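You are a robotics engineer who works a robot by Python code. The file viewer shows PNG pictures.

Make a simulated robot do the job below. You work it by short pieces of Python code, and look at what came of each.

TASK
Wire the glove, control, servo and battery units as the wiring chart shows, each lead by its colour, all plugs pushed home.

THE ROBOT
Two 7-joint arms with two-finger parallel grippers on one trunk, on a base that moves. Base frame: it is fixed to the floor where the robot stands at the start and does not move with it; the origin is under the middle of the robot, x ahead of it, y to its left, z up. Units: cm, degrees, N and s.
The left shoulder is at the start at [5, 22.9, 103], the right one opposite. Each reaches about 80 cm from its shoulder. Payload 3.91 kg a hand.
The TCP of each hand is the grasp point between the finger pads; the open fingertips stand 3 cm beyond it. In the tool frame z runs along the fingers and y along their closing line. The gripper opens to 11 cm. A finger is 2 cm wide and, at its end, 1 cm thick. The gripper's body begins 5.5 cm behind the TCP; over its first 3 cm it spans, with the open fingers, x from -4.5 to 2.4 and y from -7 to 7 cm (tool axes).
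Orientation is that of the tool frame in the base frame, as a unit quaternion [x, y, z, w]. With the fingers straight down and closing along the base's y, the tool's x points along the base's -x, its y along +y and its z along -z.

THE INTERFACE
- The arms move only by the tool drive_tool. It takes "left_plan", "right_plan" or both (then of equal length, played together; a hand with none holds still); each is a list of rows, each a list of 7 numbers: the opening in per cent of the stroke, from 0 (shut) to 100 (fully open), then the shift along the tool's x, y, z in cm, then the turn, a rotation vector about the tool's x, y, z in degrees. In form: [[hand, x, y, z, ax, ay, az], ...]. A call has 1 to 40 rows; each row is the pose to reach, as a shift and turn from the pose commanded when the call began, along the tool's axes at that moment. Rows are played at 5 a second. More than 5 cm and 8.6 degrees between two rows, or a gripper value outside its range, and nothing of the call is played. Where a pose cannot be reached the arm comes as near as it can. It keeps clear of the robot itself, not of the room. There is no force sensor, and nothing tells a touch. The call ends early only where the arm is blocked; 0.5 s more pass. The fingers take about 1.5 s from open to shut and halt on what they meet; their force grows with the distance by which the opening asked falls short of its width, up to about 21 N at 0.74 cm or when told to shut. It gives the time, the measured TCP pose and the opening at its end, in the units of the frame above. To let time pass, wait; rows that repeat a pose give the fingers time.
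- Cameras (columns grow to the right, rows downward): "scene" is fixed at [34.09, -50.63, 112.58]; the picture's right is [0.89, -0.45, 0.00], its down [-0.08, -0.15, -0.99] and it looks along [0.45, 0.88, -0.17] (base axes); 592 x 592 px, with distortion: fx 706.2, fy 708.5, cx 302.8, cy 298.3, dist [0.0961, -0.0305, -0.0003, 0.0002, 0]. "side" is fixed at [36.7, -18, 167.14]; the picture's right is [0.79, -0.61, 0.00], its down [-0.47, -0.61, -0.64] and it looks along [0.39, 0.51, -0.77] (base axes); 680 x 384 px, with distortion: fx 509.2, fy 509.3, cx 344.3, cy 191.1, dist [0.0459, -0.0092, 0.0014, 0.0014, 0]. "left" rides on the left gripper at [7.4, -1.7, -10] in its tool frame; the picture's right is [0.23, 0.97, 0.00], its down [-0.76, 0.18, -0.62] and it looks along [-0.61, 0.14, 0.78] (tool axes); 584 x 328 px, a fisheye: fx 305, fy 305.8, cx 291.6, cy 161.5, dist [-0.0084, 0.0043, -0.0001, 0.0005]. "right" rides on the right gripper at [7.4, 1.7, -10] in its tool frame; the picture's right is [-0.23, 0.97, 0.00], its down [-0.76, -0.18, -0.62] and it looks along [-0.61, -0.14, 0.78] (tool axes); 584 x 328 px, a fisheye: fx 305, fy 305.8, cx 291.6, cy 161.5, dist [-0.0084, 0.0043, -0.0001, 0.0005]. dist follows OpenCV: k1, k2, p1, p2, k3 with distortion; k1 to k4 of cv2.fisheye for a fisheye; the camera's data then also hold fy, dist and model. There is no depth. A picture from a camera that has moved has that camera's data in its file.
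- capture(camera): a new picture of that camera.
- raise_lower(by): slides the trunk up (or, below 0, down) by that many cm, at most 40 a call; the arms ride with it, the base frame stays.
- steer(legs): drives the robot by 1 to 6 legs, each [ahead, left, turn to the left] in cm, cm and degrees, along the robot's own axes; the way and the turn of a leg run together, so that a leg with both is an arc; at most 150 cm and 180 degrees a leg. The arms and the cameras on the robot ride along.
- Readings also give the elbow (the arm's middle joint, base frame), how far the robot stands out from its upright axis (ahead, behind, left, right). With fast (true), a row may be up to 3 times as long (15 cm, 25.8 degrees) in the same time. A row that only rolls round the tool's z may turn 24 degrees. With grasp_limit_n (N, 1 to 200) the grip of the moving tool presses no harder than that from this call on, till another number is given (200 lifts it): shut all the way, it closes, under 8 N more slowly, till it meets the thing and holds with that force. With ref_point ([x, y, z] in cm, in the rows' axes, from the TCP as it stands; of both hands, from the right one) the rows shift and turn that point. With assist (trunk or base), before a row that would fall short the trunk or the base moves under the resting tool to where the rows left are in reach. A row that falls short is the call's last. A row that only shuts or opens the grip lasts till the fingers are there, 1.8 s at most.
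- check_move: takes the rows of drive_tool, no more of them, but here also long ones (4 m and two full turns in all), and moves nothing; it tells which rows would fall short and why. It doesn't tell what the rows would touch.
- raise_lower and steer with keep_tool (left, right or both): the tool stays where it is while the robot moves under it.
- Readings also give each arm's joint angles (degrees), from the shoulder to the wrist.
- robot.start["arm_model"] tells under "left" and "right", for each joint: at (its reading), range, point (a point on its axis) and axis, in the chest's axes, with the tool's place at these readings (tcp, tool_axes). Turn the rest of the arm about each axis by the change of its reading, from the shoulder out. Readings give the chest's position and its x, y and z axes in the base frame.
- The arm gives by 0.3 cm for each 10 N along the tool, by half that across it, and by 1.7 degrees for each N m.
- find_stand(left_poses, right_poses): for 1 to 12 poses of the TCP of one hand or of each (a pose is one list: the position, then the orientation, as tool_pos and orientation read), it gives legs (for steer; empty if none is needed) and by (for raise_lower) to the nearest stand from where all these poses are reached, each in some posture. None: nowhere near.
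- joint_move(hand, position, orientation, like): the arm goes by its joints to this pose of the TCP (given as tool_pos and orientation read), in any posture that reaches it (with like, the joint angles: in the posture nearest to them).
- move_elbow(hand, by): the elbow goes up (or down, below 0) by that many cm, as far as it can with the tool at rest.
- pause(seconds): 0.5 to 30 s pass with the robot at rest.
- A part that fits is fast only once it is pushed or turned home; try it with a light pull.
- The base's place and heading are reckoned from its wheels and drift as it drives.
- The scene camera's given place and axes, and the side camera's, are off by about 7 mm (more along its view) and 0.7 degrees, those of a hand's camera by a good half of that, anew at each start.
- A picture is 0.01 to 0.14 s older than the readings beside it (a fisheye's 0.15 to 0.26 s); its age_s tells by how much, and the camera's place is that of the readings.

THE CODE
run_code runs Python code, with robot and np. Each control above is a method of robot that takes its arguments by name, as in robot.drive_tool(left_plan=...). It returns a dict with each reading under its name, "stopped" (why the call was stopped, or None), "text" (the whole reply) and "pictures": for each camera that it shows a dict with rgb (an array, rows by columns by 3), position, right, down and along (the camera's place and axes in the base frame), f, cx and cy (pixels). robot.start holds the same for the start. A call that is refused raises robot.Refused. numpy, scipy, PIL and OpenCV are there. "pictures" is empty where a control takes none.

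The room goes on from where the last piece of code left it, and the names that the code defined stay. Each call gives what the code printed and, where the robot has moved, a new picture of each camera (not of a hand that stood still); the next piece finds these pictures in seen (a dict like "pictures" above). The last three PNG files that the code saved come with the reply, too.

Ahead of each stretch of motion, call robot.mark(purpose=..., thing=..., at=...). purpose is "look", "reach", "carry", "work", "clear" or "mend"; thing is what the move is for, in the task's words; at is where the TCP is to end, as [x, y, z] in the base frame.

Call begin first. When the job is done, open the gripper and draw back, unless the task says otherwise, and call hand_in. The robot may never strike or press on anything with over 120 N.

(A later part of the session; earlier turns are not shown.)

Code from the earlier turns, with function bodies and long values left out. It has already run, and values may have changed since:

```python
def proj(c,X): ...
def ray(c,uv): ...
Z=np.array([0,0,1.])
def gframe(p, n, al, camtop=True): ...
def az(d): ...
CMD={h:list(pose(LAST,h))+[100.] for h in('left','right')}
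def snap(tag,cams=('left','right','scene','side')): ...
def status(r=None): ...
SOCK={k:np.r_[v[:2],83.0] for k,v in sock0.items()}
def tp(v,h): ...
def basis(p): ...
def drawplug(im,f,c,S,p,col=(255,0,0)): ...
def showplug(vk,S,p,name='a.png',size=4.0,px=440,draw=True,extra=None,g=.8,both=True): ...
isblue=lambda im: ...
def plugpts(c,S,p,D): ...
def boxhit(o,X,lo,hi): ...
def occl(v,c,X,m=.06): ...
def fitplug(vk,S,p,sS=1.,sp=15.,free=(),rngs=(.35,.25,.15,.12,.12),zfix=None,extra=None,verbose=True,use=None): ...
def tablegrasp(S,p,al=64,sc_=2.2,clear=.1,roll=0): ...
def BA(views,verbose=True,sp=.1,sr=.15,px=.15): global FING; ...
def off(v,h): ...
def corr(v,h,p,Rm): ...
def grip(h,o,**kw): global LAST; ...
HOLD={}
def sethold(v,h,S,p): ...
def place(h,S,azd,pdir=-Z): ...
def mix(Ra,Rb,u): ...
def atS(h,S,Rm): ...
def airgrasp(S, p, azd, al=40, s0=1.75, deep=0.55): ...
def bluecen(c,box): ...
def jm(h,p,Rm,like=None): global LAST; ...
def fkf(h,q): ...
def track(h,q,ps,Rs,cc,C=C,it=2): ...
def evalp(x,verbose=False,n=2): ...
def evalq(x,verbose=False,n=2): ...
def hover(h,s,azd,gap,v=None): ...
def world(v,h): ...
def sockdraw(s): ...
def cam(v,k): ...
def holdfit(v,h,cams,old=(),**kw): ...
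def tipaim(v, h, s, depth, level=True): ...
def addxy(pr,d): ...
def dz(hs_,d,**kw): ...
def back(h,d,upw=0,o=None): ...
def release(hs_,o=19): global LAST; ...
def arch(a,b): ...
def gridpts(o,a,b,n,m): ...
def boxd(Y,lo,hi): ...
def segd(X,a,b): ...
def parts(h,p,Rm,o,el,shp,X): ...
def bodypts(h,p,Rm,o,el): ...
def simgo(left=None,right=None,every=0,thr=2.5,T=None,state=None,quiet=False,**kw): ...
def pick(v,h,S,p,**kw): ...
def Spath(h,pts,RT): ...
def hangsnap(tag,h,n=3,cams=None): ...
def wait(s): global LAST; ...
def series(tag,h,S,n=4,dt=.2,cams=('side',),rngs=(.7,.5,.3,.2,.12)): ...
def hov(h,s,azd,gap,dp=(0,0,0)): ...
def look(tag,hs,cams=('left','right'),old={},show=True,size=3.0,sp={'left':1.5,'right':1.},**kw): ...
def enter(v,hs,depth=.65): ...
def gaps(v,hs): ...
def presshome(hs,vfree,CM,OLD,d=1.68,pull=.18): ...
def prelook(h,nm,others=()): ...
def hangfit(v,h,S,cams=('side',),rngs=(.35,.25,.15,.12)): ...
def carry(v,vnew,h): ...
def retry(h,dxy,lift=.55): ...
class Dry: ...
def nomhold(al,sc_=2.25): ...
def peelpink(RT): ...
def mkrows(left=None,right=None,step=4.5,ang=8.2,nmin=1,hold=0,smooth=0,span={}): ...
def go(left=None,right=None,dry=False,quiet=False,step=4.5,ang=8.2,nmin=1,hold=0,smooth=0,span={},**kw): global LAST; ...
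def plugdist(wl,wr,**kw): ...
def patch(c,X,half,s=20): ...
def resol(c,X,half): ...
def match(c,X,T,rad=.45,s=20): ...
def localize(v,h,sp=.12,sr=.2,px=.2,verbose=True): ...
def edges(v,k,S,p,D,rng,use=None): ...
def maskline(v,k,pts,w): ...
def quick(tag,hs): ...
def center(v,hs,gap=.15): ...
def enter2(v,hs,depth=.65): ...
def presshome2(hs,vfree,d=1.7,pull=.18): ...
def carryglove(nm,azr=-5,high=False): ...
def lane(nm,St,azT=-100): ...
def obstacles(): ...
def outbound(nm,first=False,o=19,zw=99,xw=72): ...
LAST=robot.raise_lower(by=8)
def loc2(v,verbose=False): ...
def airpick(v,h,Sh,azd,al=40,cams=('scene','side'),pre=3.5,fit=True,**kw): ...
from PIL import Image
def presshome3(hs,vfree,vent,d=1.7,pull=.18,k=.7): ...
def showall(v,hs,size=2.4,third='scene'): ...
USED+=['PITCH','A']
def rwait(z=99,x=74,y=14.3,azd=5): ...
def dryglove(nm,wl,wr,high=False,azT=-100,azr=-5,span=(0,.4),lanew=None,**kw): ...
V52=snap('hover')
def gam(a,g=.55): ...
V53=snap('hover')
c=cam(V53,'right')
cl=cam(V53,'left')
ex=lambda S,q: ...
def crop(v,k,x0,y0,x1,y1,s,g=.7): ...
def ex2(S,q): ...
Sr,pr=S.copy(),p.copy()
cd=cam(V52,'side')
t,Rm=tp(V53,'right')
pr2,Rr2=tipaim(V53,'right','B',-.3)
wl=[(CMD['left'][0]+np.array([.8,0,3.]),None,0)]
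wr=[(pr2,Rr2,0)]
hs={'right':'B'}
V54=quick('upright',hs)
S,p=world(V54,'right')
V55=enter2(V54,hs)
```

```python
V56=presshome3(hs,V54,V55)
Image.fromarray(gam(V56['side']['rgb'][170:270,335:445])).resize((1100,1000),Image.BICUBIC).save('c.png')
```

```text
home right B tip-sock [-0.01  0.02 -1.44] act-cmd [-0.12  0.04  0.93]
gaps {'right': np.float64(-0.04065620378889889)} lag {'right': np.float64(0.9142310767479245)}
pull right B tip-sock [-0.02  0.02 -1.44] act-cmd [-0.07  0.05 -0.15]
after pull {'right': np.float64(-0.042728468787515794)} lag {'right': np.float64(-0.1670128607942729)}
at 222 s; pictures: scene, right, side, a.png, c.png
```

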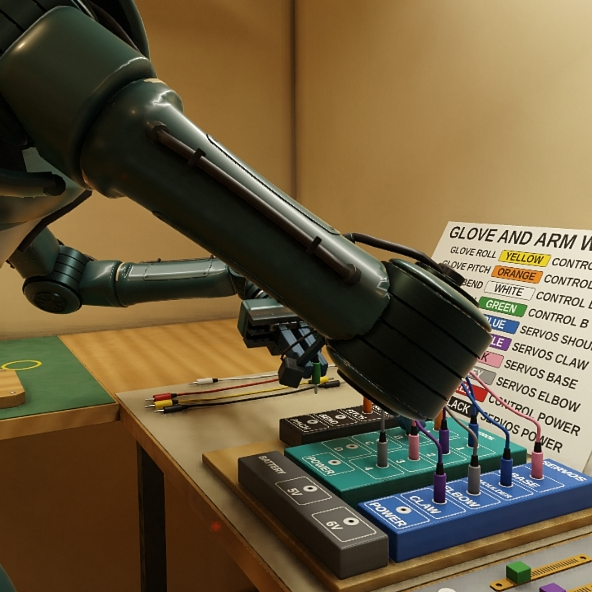

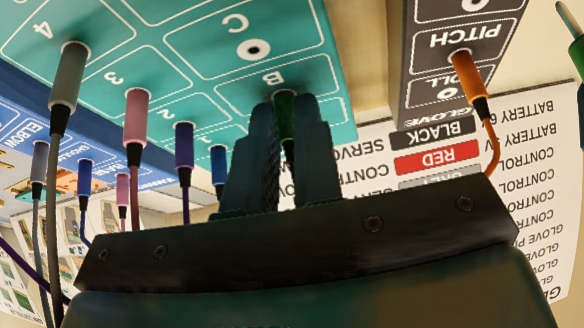

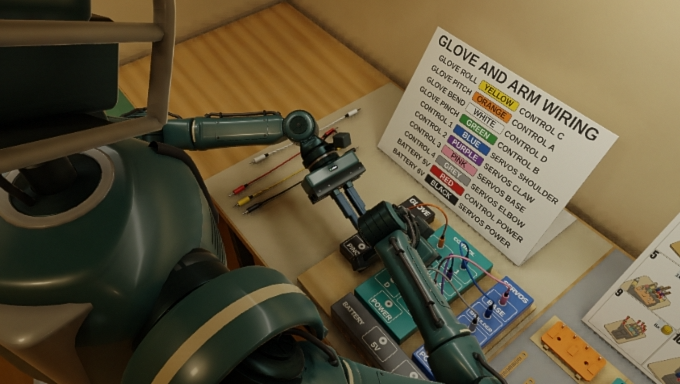

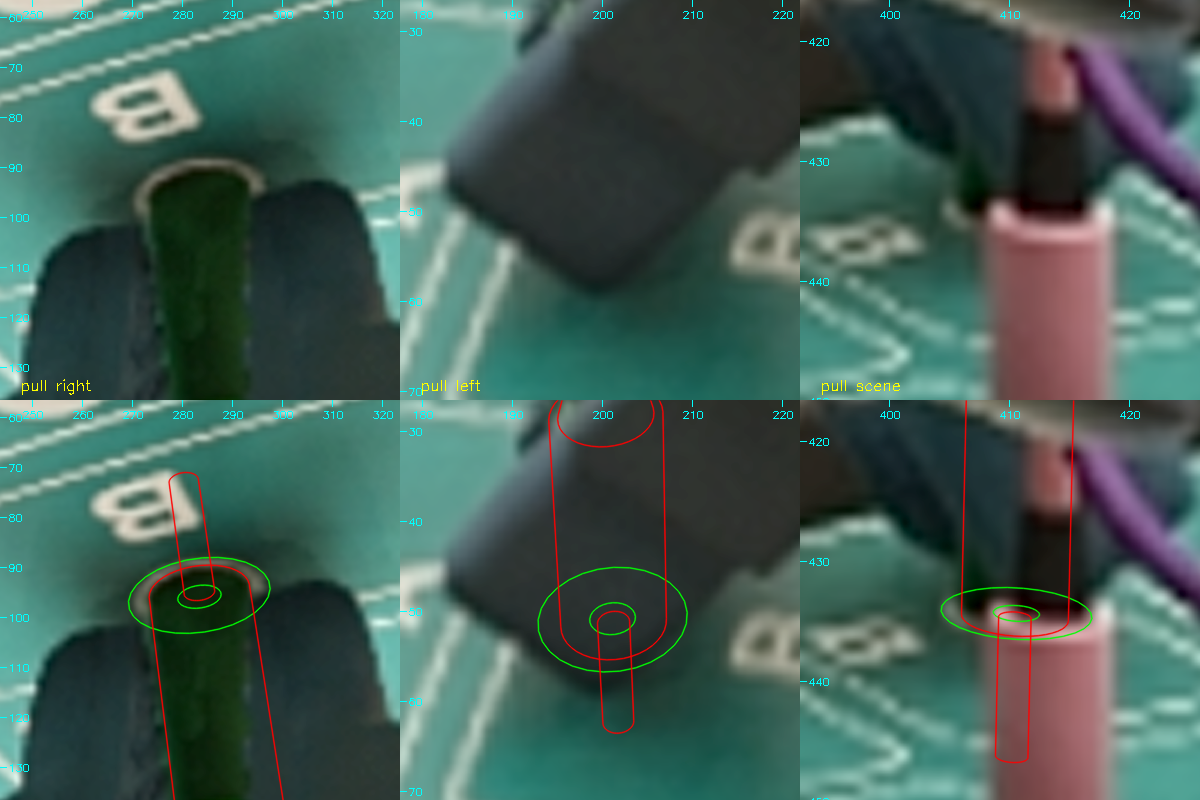

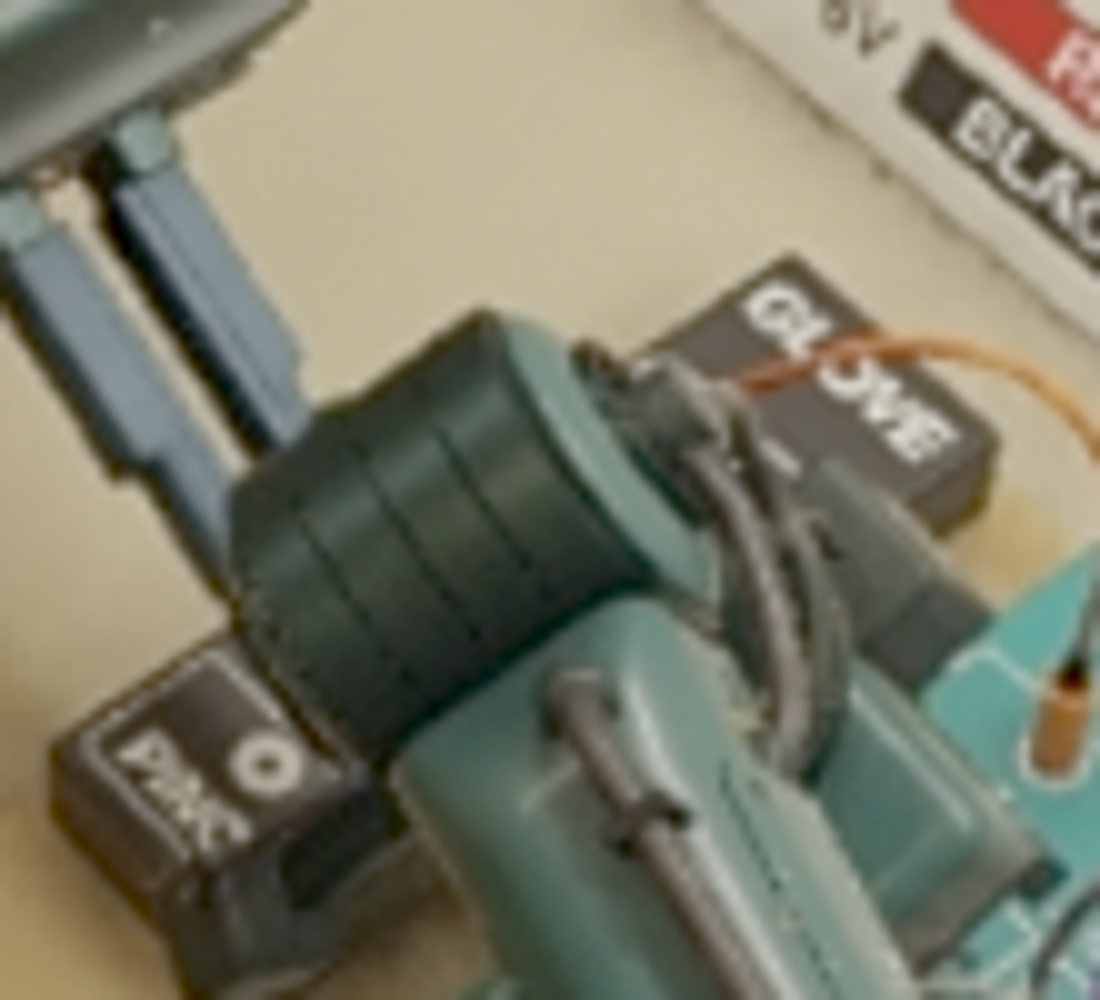

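```python
USED+=['B']
Rb=gframe(-Z,az(-3),41,False)
wr=[(CMD['right'][0]+np.array([-2.5,.1,.15]),mix(CMD['right'][1],Rb,.5),19),(np.array([73.3,14.2,88.6]),Rb,19)]
with Dry() as d:
    CMD['right'][2]=19;d.go(right=wr,step=1.6)
robot.mark(purpose='clear',thing='green lead, plug in B',at=[73.3,14.2,88.6])
release(['right']);go(right=wr,step=1.6)
V57=snap('clear');loc2(V57,True)
Image.fromarray(gam(V57['side']['rgb'][170:290,325:455])).resize((1170,1080),Image.BICUBIC).save('c.png')
```

```text
right 6 rows; margins [106.  59.  70.  18. 143.  21.  84.] maxerr 0.00 end [ 40.  39. -77. 126.   6. -94.  88.] [ 58. -15. 102.] 
     near: {'finger/units': (0.6, 1.0), 'palm/purple': (2.5, 0.0), 'palm/grey': (1.3, 1.5), 'palm/pink': (1.6, 0.0), 'finger/orange': (2.3, 0.0)}
     hand-hand (2.6, 2.5)
left tcp [73.13 26.32 91.81] err [-0.32 -0.05  0.26] rot [-0.35  0.04 -0.7 ] open 1.01 q [ 36  27 -52  93 100 -59 114] elb [49. 61. 99.]
right tcp [73.82 13.82 88.1 ] err [ 0.52 -0.38 -0.5 ] rot [-1.5   1.23 -1.74] open 2.04 q [ 41  38 -77 124   8 -96  88] elb [ 59. -15. 101.]
t 224.2 chest [31.67, 22.59, 120.79] stopped None
left loc n 3 + 21 d [ 0.01  0.01 -0.14 -0.18  0.05 -0.05] med 0.03 act-cmd [-0.28 -0.04  0.1 ] [-0.56 -0.   -0.74]
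right loc n 7 + 24 d [ 0.11 -0.03 -0.02  0.06 -0.13  0.08] med 0.05 act-cmd [ 0.56 -0.39 -0.56] [-1.45  1.17 -1.7 ]
at 224 s; pictures: scene, right, side, c.png
```

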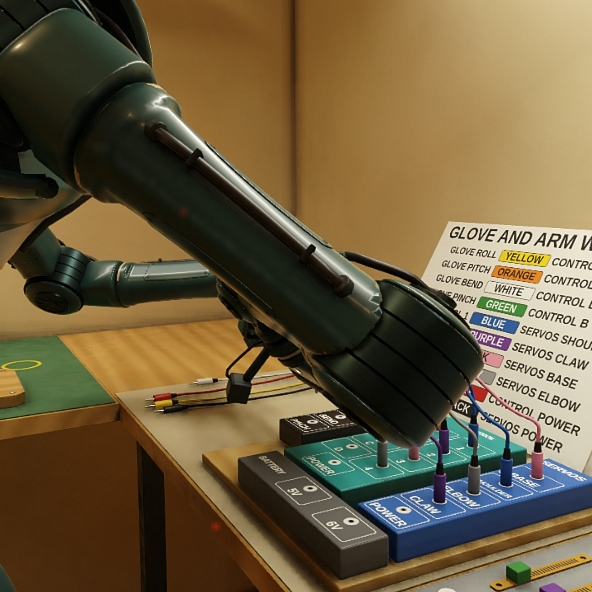

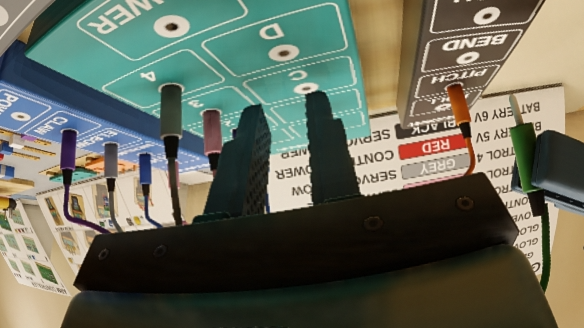

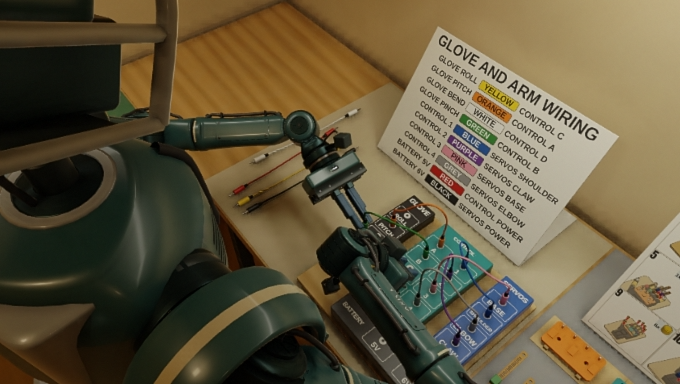

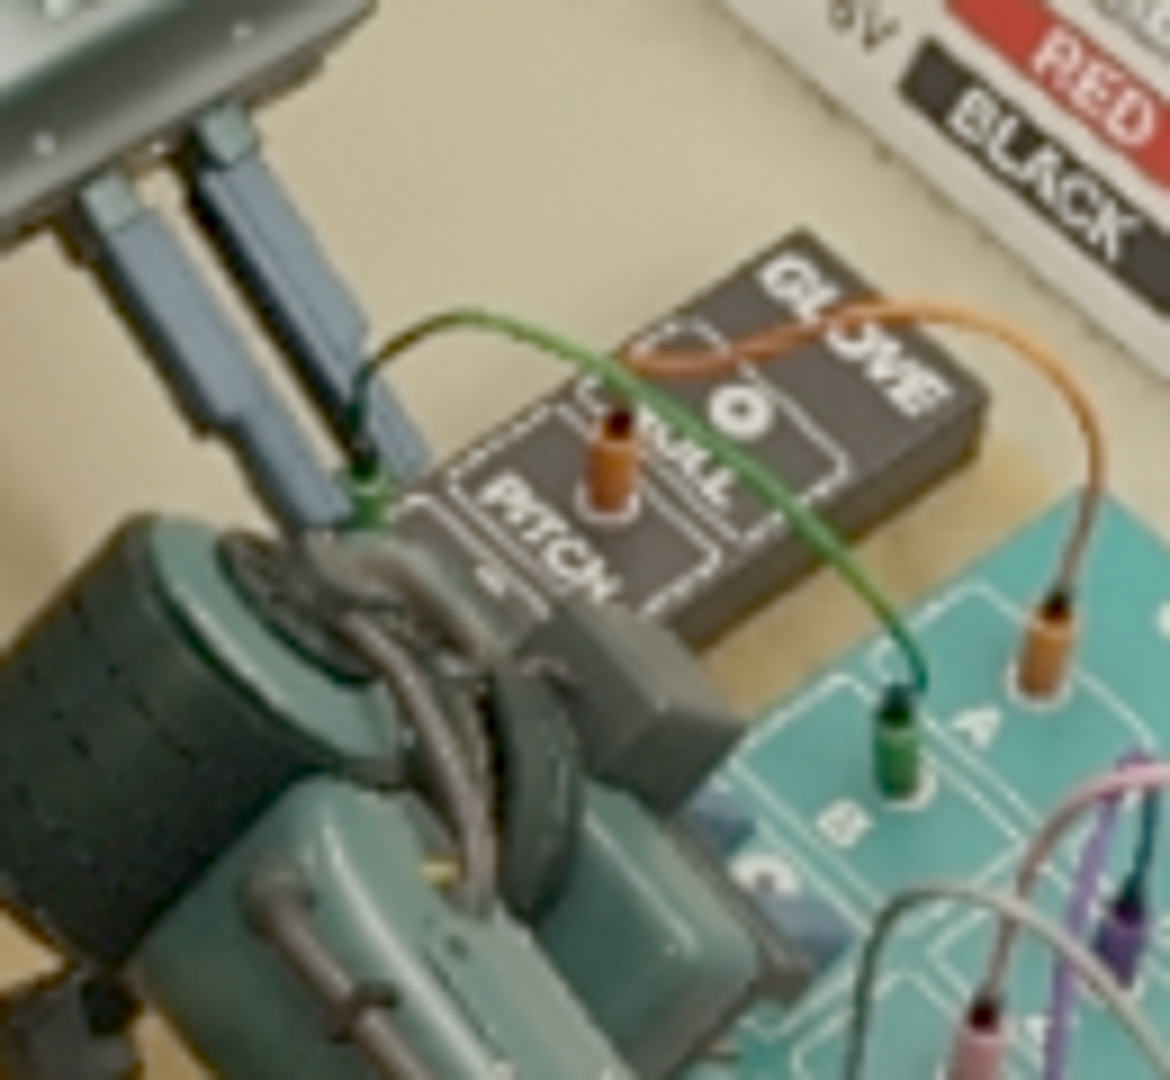

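```python
print(LAST['text'])
SB=SOCK['B']
showplug([(V57,k) for k in('left','side','right')],SB+.0*Z,-Z,'a.png',size=4,px=420,draw=False,extra=lambda im,f,c:(sockdraw('B')(im,f,c),drawplug(im,f,c,SB,-Z)))
Image.fromarray(V57['left']['rgb']).resize((1168,656),Image.BICUBIC).save('b.png')
Image.fromarray(gam(V57['side']['rgb'][150:384,60:560])).resize((1250,585),Image.BICUBIC).save('c.png')
```

```text
time_s: 224.2
left_tool_pos: [73.13, 26.32, 91.81]
left_orientation: [-0.595, 0.602, -0.374, -0.379]
left_opening: 1.01
left_joint angles: [35.5, 27.4, -52.0, 92.6, 99.6, -59.1, 113.9]
left_elbow: [49.16, 61.39, 98.77]
right_tool_pos: [73.82, 13.82, 88.1]
right_orientation: [0.034, 0.939, -0.027, 0.34]
right_opening: 2.04
right_joint angles: [40.9, 38.4, -77.3, 124.1, 7.9, -95.8, 87.9]
right_elbow: [58.55, -14.65, 101.46]
right joints allow a turn about the tool's z of: [140.0, -320.0]
trunk travel left (down, up): [-42.9, 7.4]
robot x, y, heading: [31.66, 22.39, 7.7]
stands out: [49.2, 29.5, 43.1, 47.1]
chest position: [31.67, 22.59, 120.79]
chest axes: [[0.9912, 0.1326, -0.0014], [-0.1326, 0.9912, 0.0008], [0.0015, -0.0006, 1.0]]
at 224 s; pictures: a.png, b.png, c.png
```

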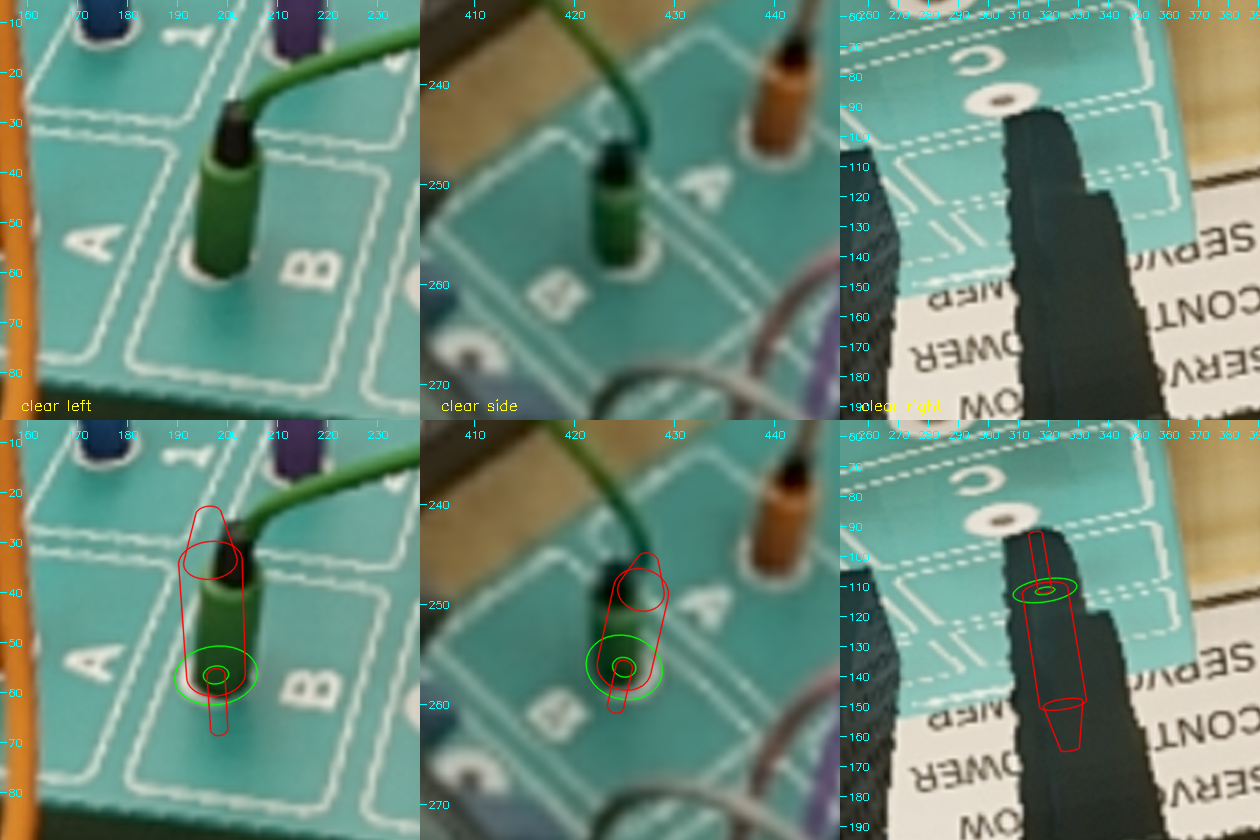

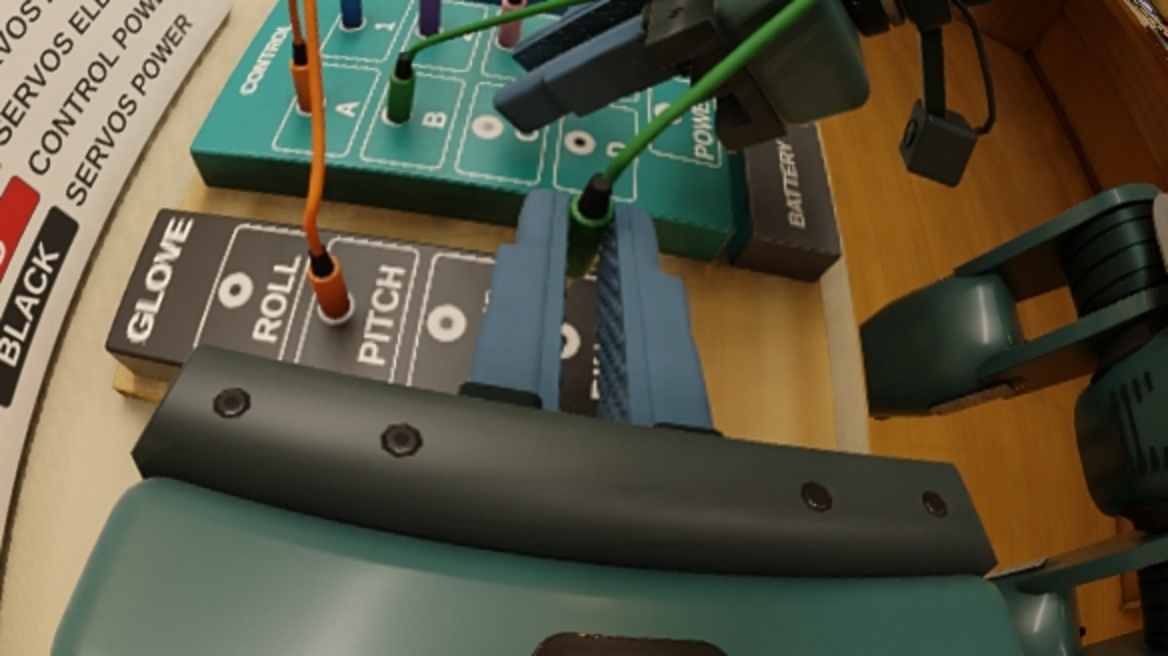

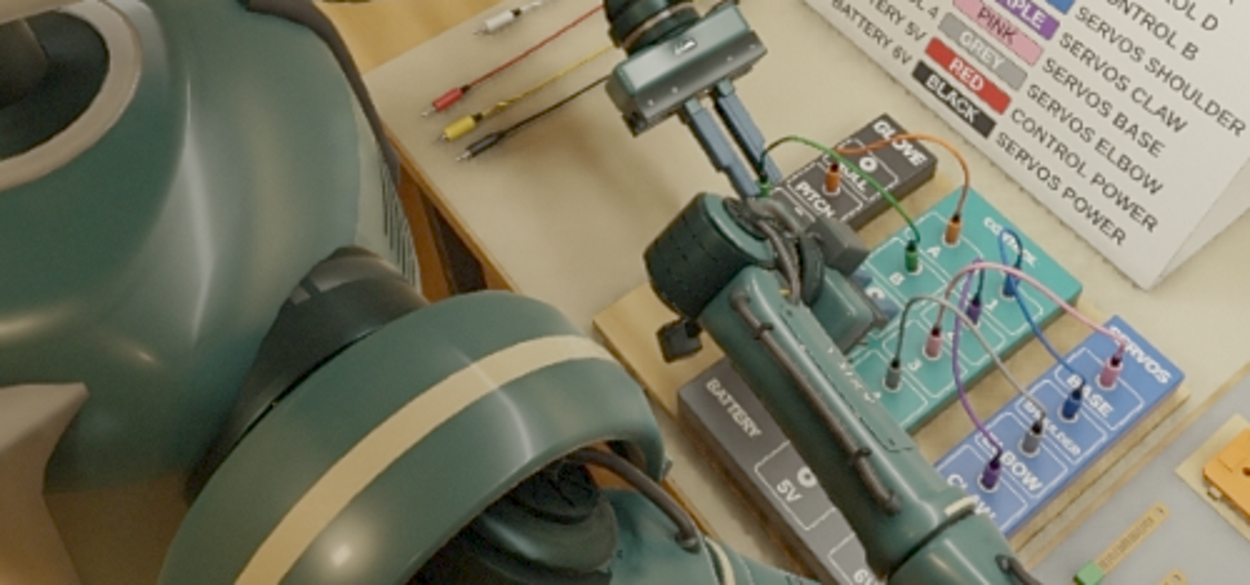

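```python
wait(1);status()
V58=snap('clear');loc2(V58,True)
S,p,_=fitplug([(V58,'left'),(V58,'side')],SB,-Z,sS=.3,sp=8,rngs=(.3,.2,.12,.1));print(S-SB)
showplug([(V58,k) for k in('left','side','right')],SB+.0*Z,-Z,'a.png',size=4,px=420,draw=False,extra=lambda im,f,c:(sockdraw('B')(im,f,c),drawplug(im,f,c,SB,-Z)))
Image.fromarray(V58['left']['rgb']).resize((1168,656),Image.BICUBIC).save('b.png')
Image.fromarray(gam(V58['side']['rgb'][170:330,325:545])).resize((1320,960),Image.BICUBIC).save('c.png')
```

```text
left tcp [73.18 26.53 91.49] err [-0.27  0.16 -0.06] rot [ 0.01  0.03 -0.11] open 1.01 q [ 36  28 -52  92  99 -59 114] elb [49. 61. 99.]
right tcp [73.27 14.19 88.64] err [-0.03 -0.01  0.04] rot [0.36 0.03 0.08] open 2.04 q [ 40  40 -77 126   7 -94  88] elb [ 58. -15. 102.]
t 225.5 chest [31.47, 22.62, 120.92] stopped None
left loc n 5 + 25 d [ 0.05  0.04 -0.1  -0.16 -0.04 -0.1 ] med 0.05 act-cmd [-0.2   0.27 -0.15] [-0.2   0.01 -0.16]
right loc n 6 + 26 d [ 0.   -0.07  0.02  0.   -0.01  0.02] med 0.05 act-cmd [-0.02 -0.07  0.1 ] [0.3  0.11 0.05]
S [80.82 14.6  84.07] p [0.014, 0.003, -1.0] sd [0.02 0.02 0.03 0.73 0.59] n [44, 49] med 0.2 {}
[-0.02  0.05  0.11]
at 226 s; pictures: scene, side, a.png, b.png, c.png
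```

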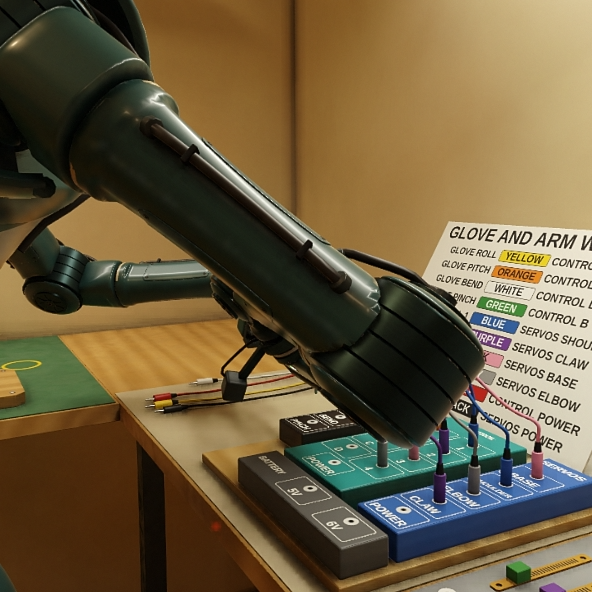

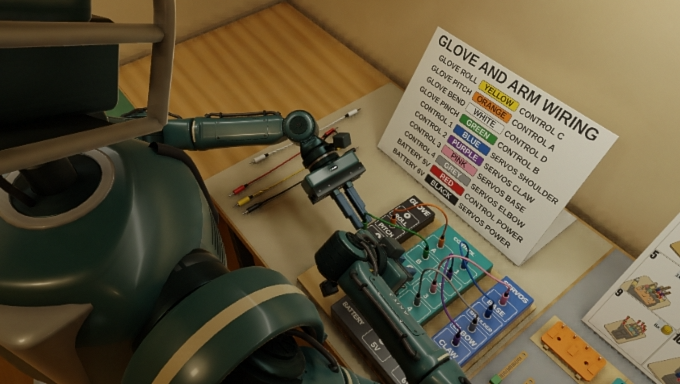

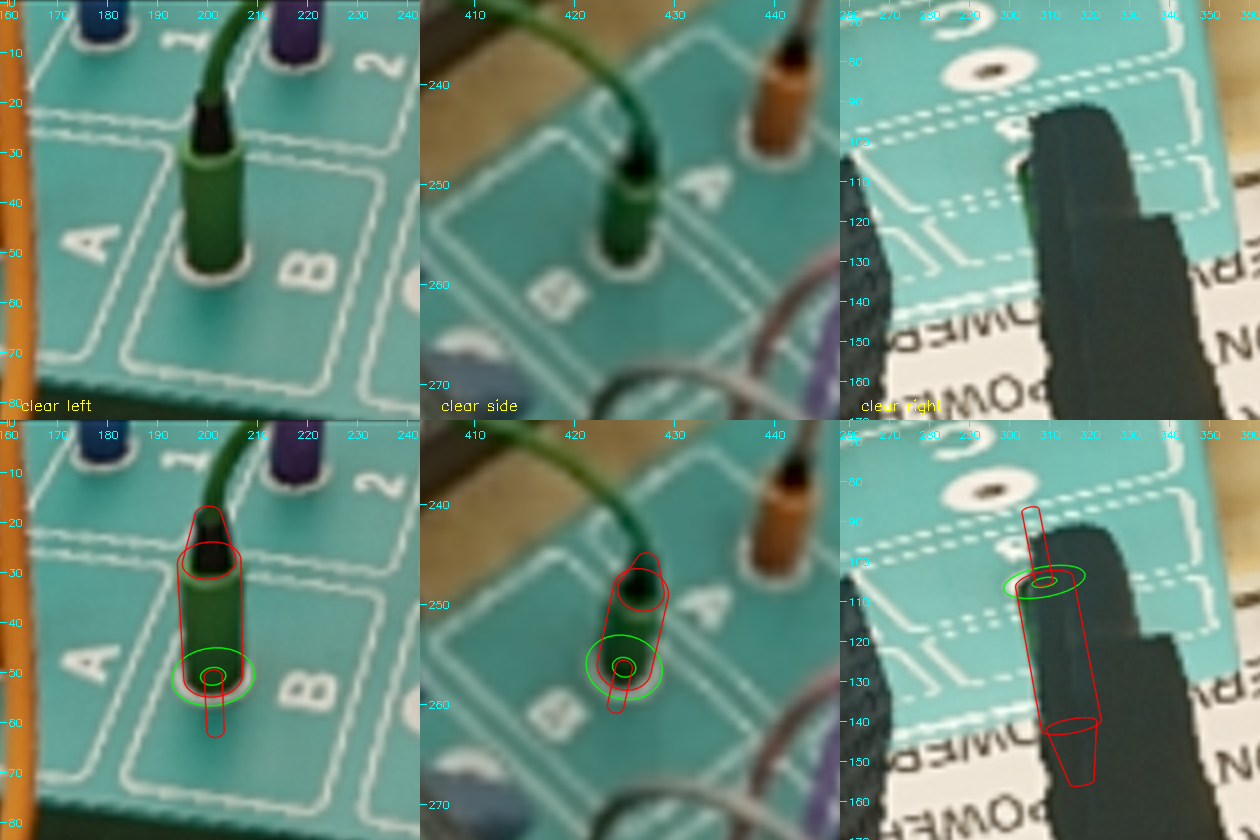

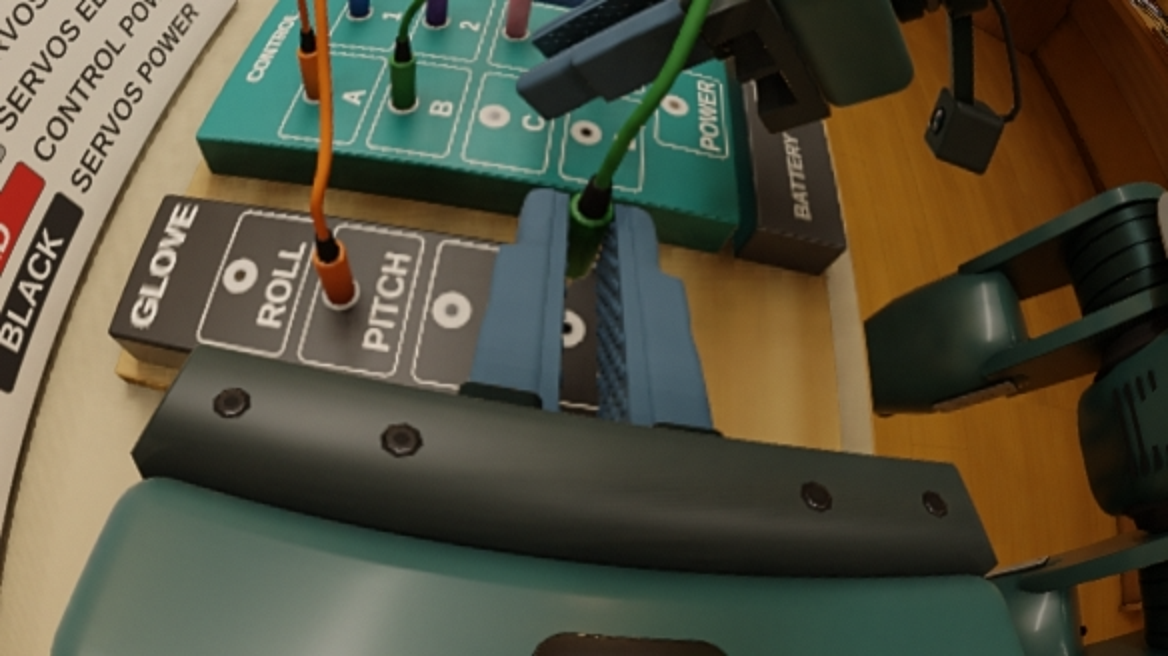

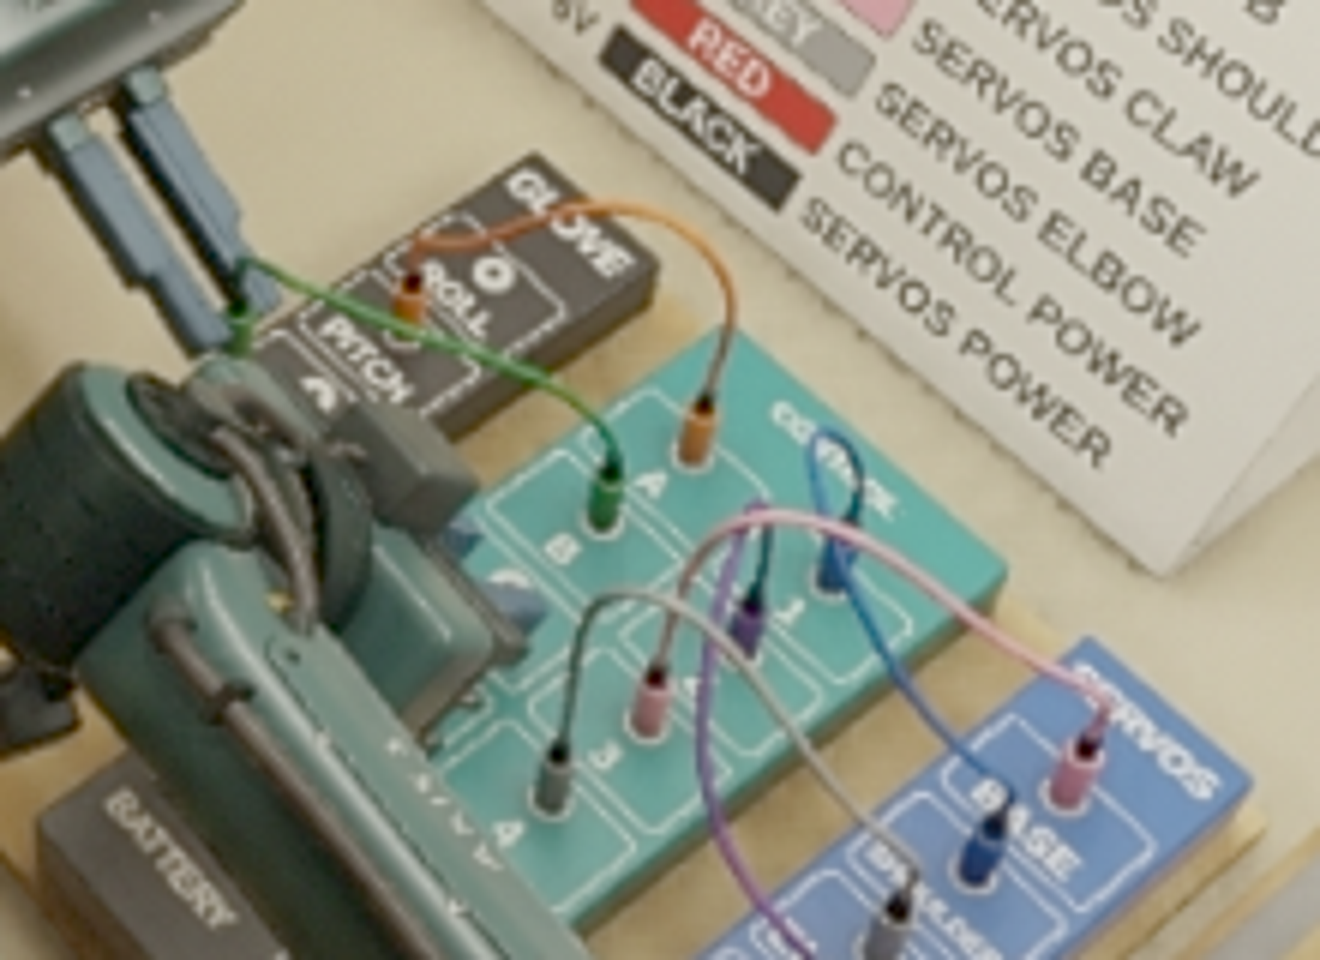

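```python
for s in ('A','B','1','2','PITCH'):
    S,p,_=fitplug([(V58,'left'),(V58,'side')],SOCK[s],-Z,sS=.3,sp=8,rngs=(.2,.12,.1),verbose=False);print(s,S-SOCK[s],p)
hs={'left':'PINCH'}
pl_,Rl_=tipaim(V58,'left','PINCH',-.3)
robot.mark(purpose='carry',thing='green lead, to PINCH',at=[float(x) for x in pl_])
go([(pl_+1*Z,Rl_,0),(pl_,Rl_,0)],step=1.1,hold=2)
V59=snap('hover');loc2(V59,True)
S,p=world(V59,'left');print('nominal',S+1.4*p-SOCK['PINCH'])
Hn=HOLD['left']
for cams in (('left',),('left','right'),('left','scene'),('left','right','scene')):
    HOLD['left']=Hn;S,p=holdfit(V59,'left',cams,sp=1.5);print(cams,S+1.4*p-SOCK['PINCH'])
HOLD['left']=Hn;showall(V59,hs,2.6)
```

```text
A [-0.05  0.03  0.11] [-0.02 -0.01 -1.  ]
B [-0.02  0.05  0.11] [ 0.02  0.   -1.  ]
1 [0.02 0.03 0.06] [ 0.04  0.04 -1.  ]
2 [-0.03  0.08  0.09] [-0.04  0.02 -1.  ]
PITCH [-0.06  0.1   0.2 ] [-0.01  0.03 -1.  ]
left tcp [72.9  26.12 88.58] err [ 0.04  0.02 -0.02] rot [-0.15 -0.01 -0.18] open 1.01 q [ 33  26 -53  89  99 -58 110] elb [49. 61. 98.]
right tcp [73.28 14.2  88.65] err [-0.02  0.    0.05] rot [0.36 0.03 0.08] open 2.04 q [ 40  40 -77 126   7 -94  88] elb [ 58. -15. 102.]
t 226.9 chest [31.47, 22.62, 120.92] stopped None
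left loc n 4 + 24 d [-0.01  0.08 -0.09 -0.17 -0.06 -0.07] med 0.04 act-cmd [-0.    0.19 -0.15] [-0.39  0.01 -0.19]
right loc n 6 + 24 d [ 0.   -0.07  0.02  0.01 -0.01  0.01] med 0.06 act-cmd [-0.02 -0.06  0.11] [0.31 0.12 0.04]
nominal [ 0.2 -0.1  0.3]
S [72.86 23.62 85.74] p [0.007, 0.025, -1.0] sd [0.03 0.1  0.17 0.81 0.37] n [18] med 0.14 {}
left hold S [-1.27 -0.01  3.58] p [-0.91 -0.01  0.41] alpha 65.6
('left',) [ 0.22 -0.04  0.39]
S [72.82 23.59 85.75] p [-0.004, 0.014, -1.0] sd [0.02 0.01 0.01 0.35 0.35] n [18, 42] med 0.29 {}
left hold S [-1.25  0.03  3.6 ] p [-0.91  0.    0.42] alpha 65.0
('left', 'right') [ 0.17 -0.08  0.39]
S [72.85 23.6  85.71] p [0.004, 0.027, -1.0] sd [0.02 0.03 0.02 0.63 0.36] n [19, 29] med 0.19 {}
left hold S [-1.29  0.    3.61] p [-0.91 -0.    0.41] alpha 65.7
('left', 'scene') [ 0.2  -0.06  0.36]
S [72.83 23.59 85.74] p [-0.006, 0.017, -1.0] sd [0.01 0.01 0.01 0.34 0.33] n [18, 42, 27] med 0.28 {}
left hold S [-1.26  0.02  3.6 ] p [-0.91  0.01  0.42] alpha 65.2
('left', 'right', 'scene') [ 0.17 -0.08  0.39]
at 227 s; pictures: scene, left, side, a.png
```

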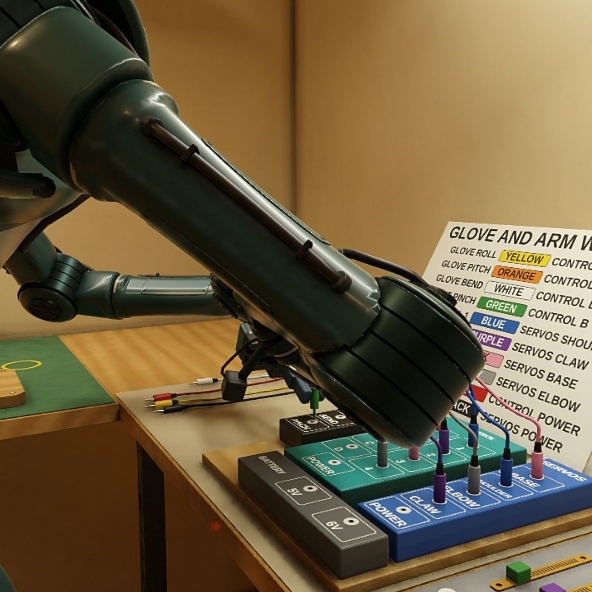

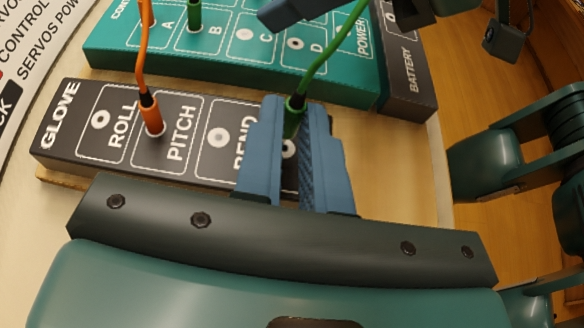

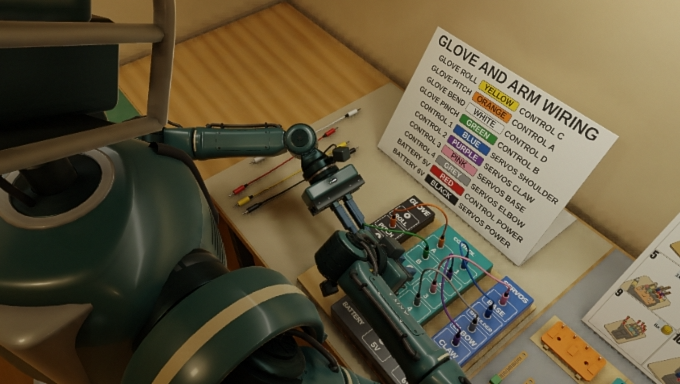

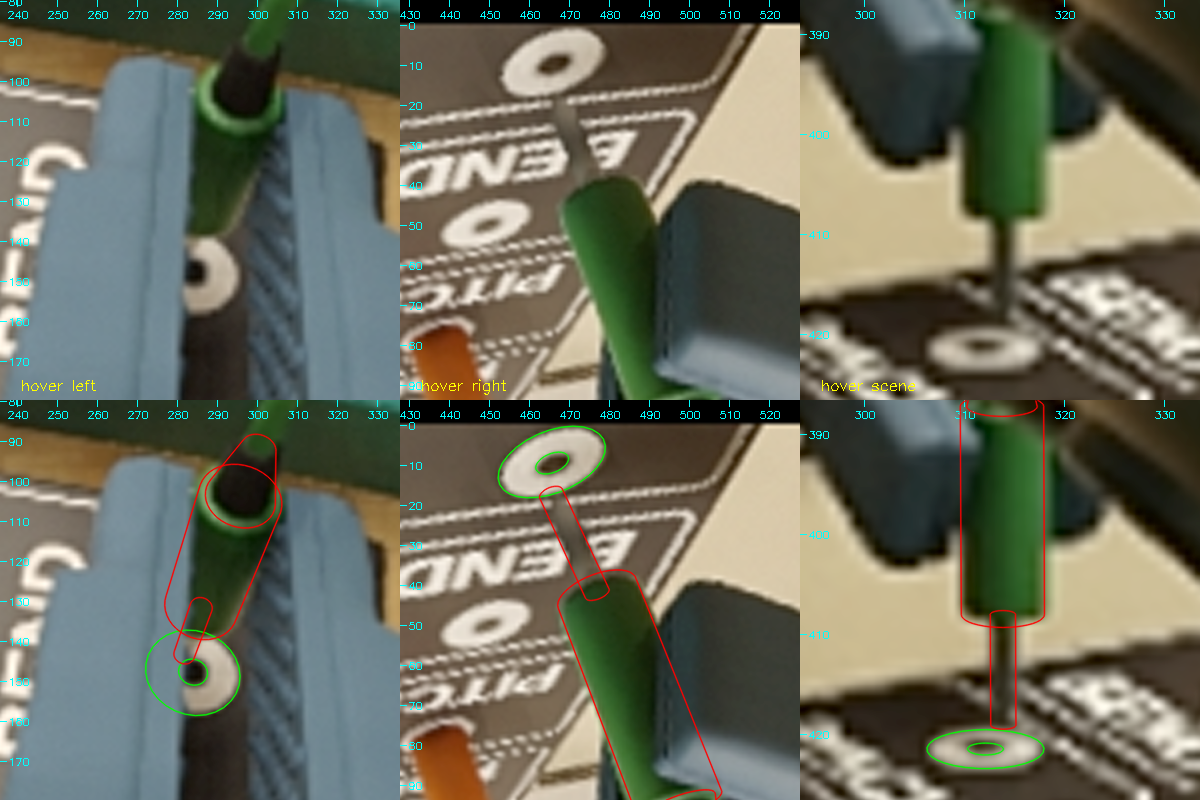

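```python
S,p=holdfit(V59,'left',('left','right','scene'),sp=1.5)
robot.mark(purpose='work',thing='green lead: plug into PINCH',at=[72.65,26.3,86.8])
def center(v,hs,gap=.18,level=True):
    go(**{h:[tipaim(v,h,s,-gap,level)+(0,)] for h,s in hs.items()},step=.3,nmin=2,hold=1,quiet=True);return quick('centred',hs)
def tiperr(v,hs): return {h:world(v,h)[0]+1.4*world(v,h)[1]-SOCK[s] for h,s in hs.items()}
V60=center(V59,hs)
if max(np.linalg.norm(e[:2]) for e in tiperr(V60,hs).values())<.16:
    V61=enter2(V60,hs);showall(V61,hs,2.4)
else: showall(V60,hs,2.4)
```

```text
S [72.83 23.59 85.74] p [-0.006, 0.017, -1.0] sd [0.01 0.01 0.01 0.34 0.33] n [18, 42, 27] med 0.28 {}
left hold S [-1.26  0.02  3.6 ] p [-0.91  0.01  0.42] alpha 65.2
centred left PINCH tip-sock [ 0.02 -0.03  0.25] act-cmd [ 0.03  0.13 -0.06]
entered left PINCH tip-sock [-0.05  0.01 -0.51] act-cmd [-0.06  0.2   0.04]
at 229 s; pictures: scene, left, side, a.png
```

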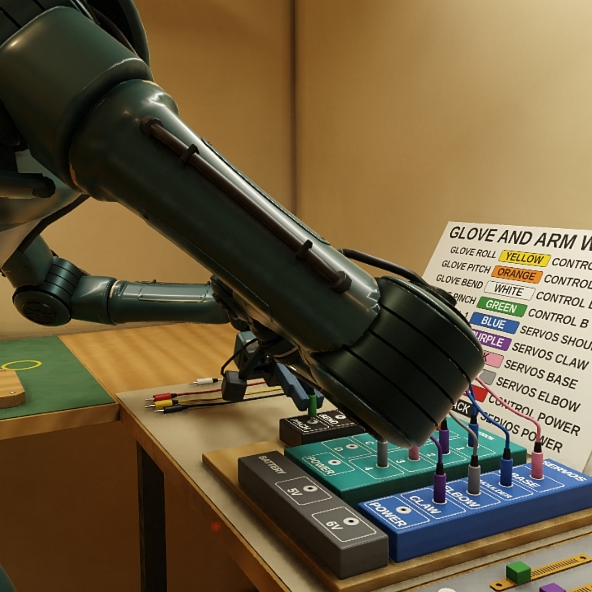

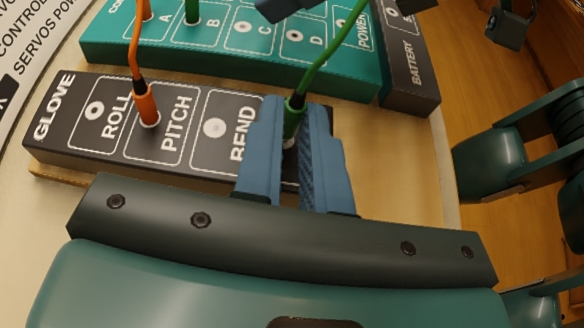

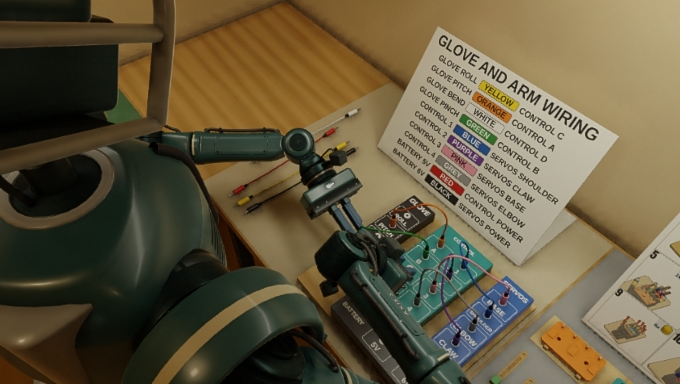

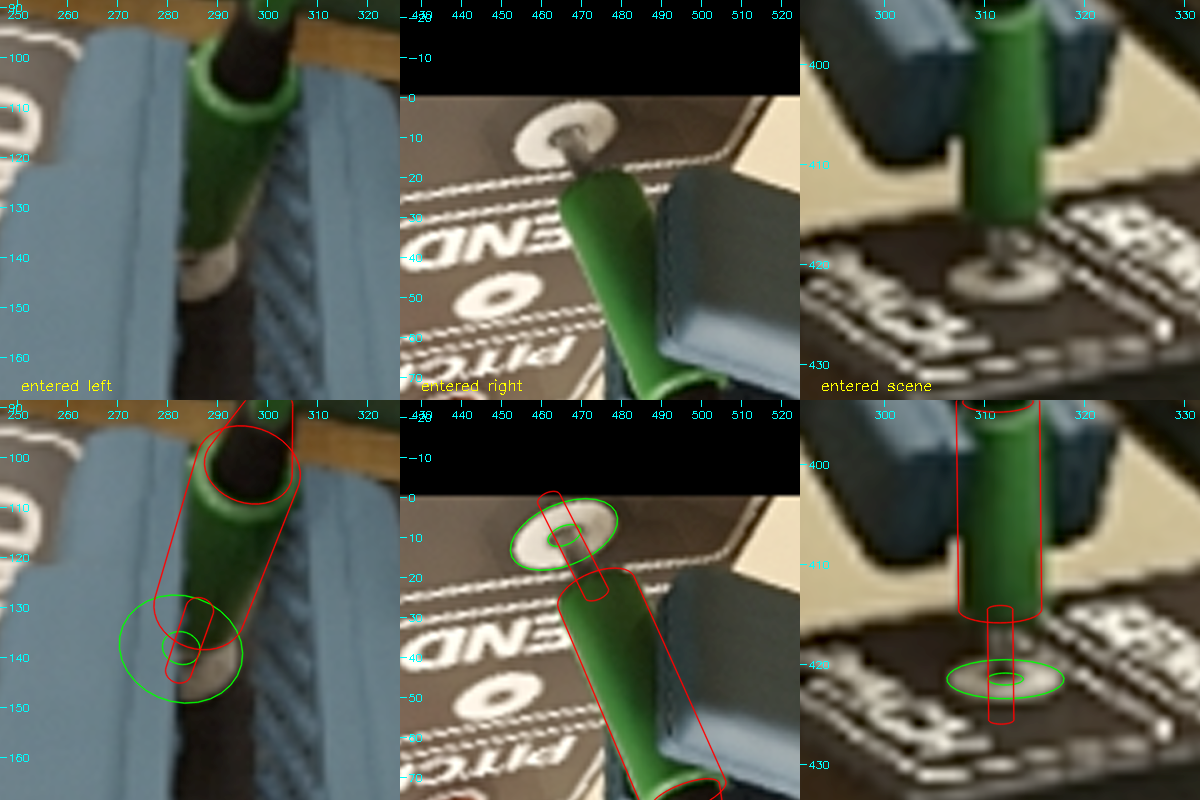

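```python
V62=presshome3(hs,V60,V61)
```

```text
home left PINCH tip-sock [-0.03 -0.02 -1.42] act-cmd [-0.06  0.22  0.8 ]
gaps {'left': np.float64(-0.020012030643314915)} lag {'left': np.float64(0.8598756712773792)}
pull left PINCH tip-sock [-0.02 -0.02 -1.42] act-cmd [-0.06  0.17 -0.21]
after pull {'left': np.float64(-0.018540791537006385)} lag {'left': np.float64(-0.14863287496710598)}
at 231 s; pictures: scene, left, side, a.png
```

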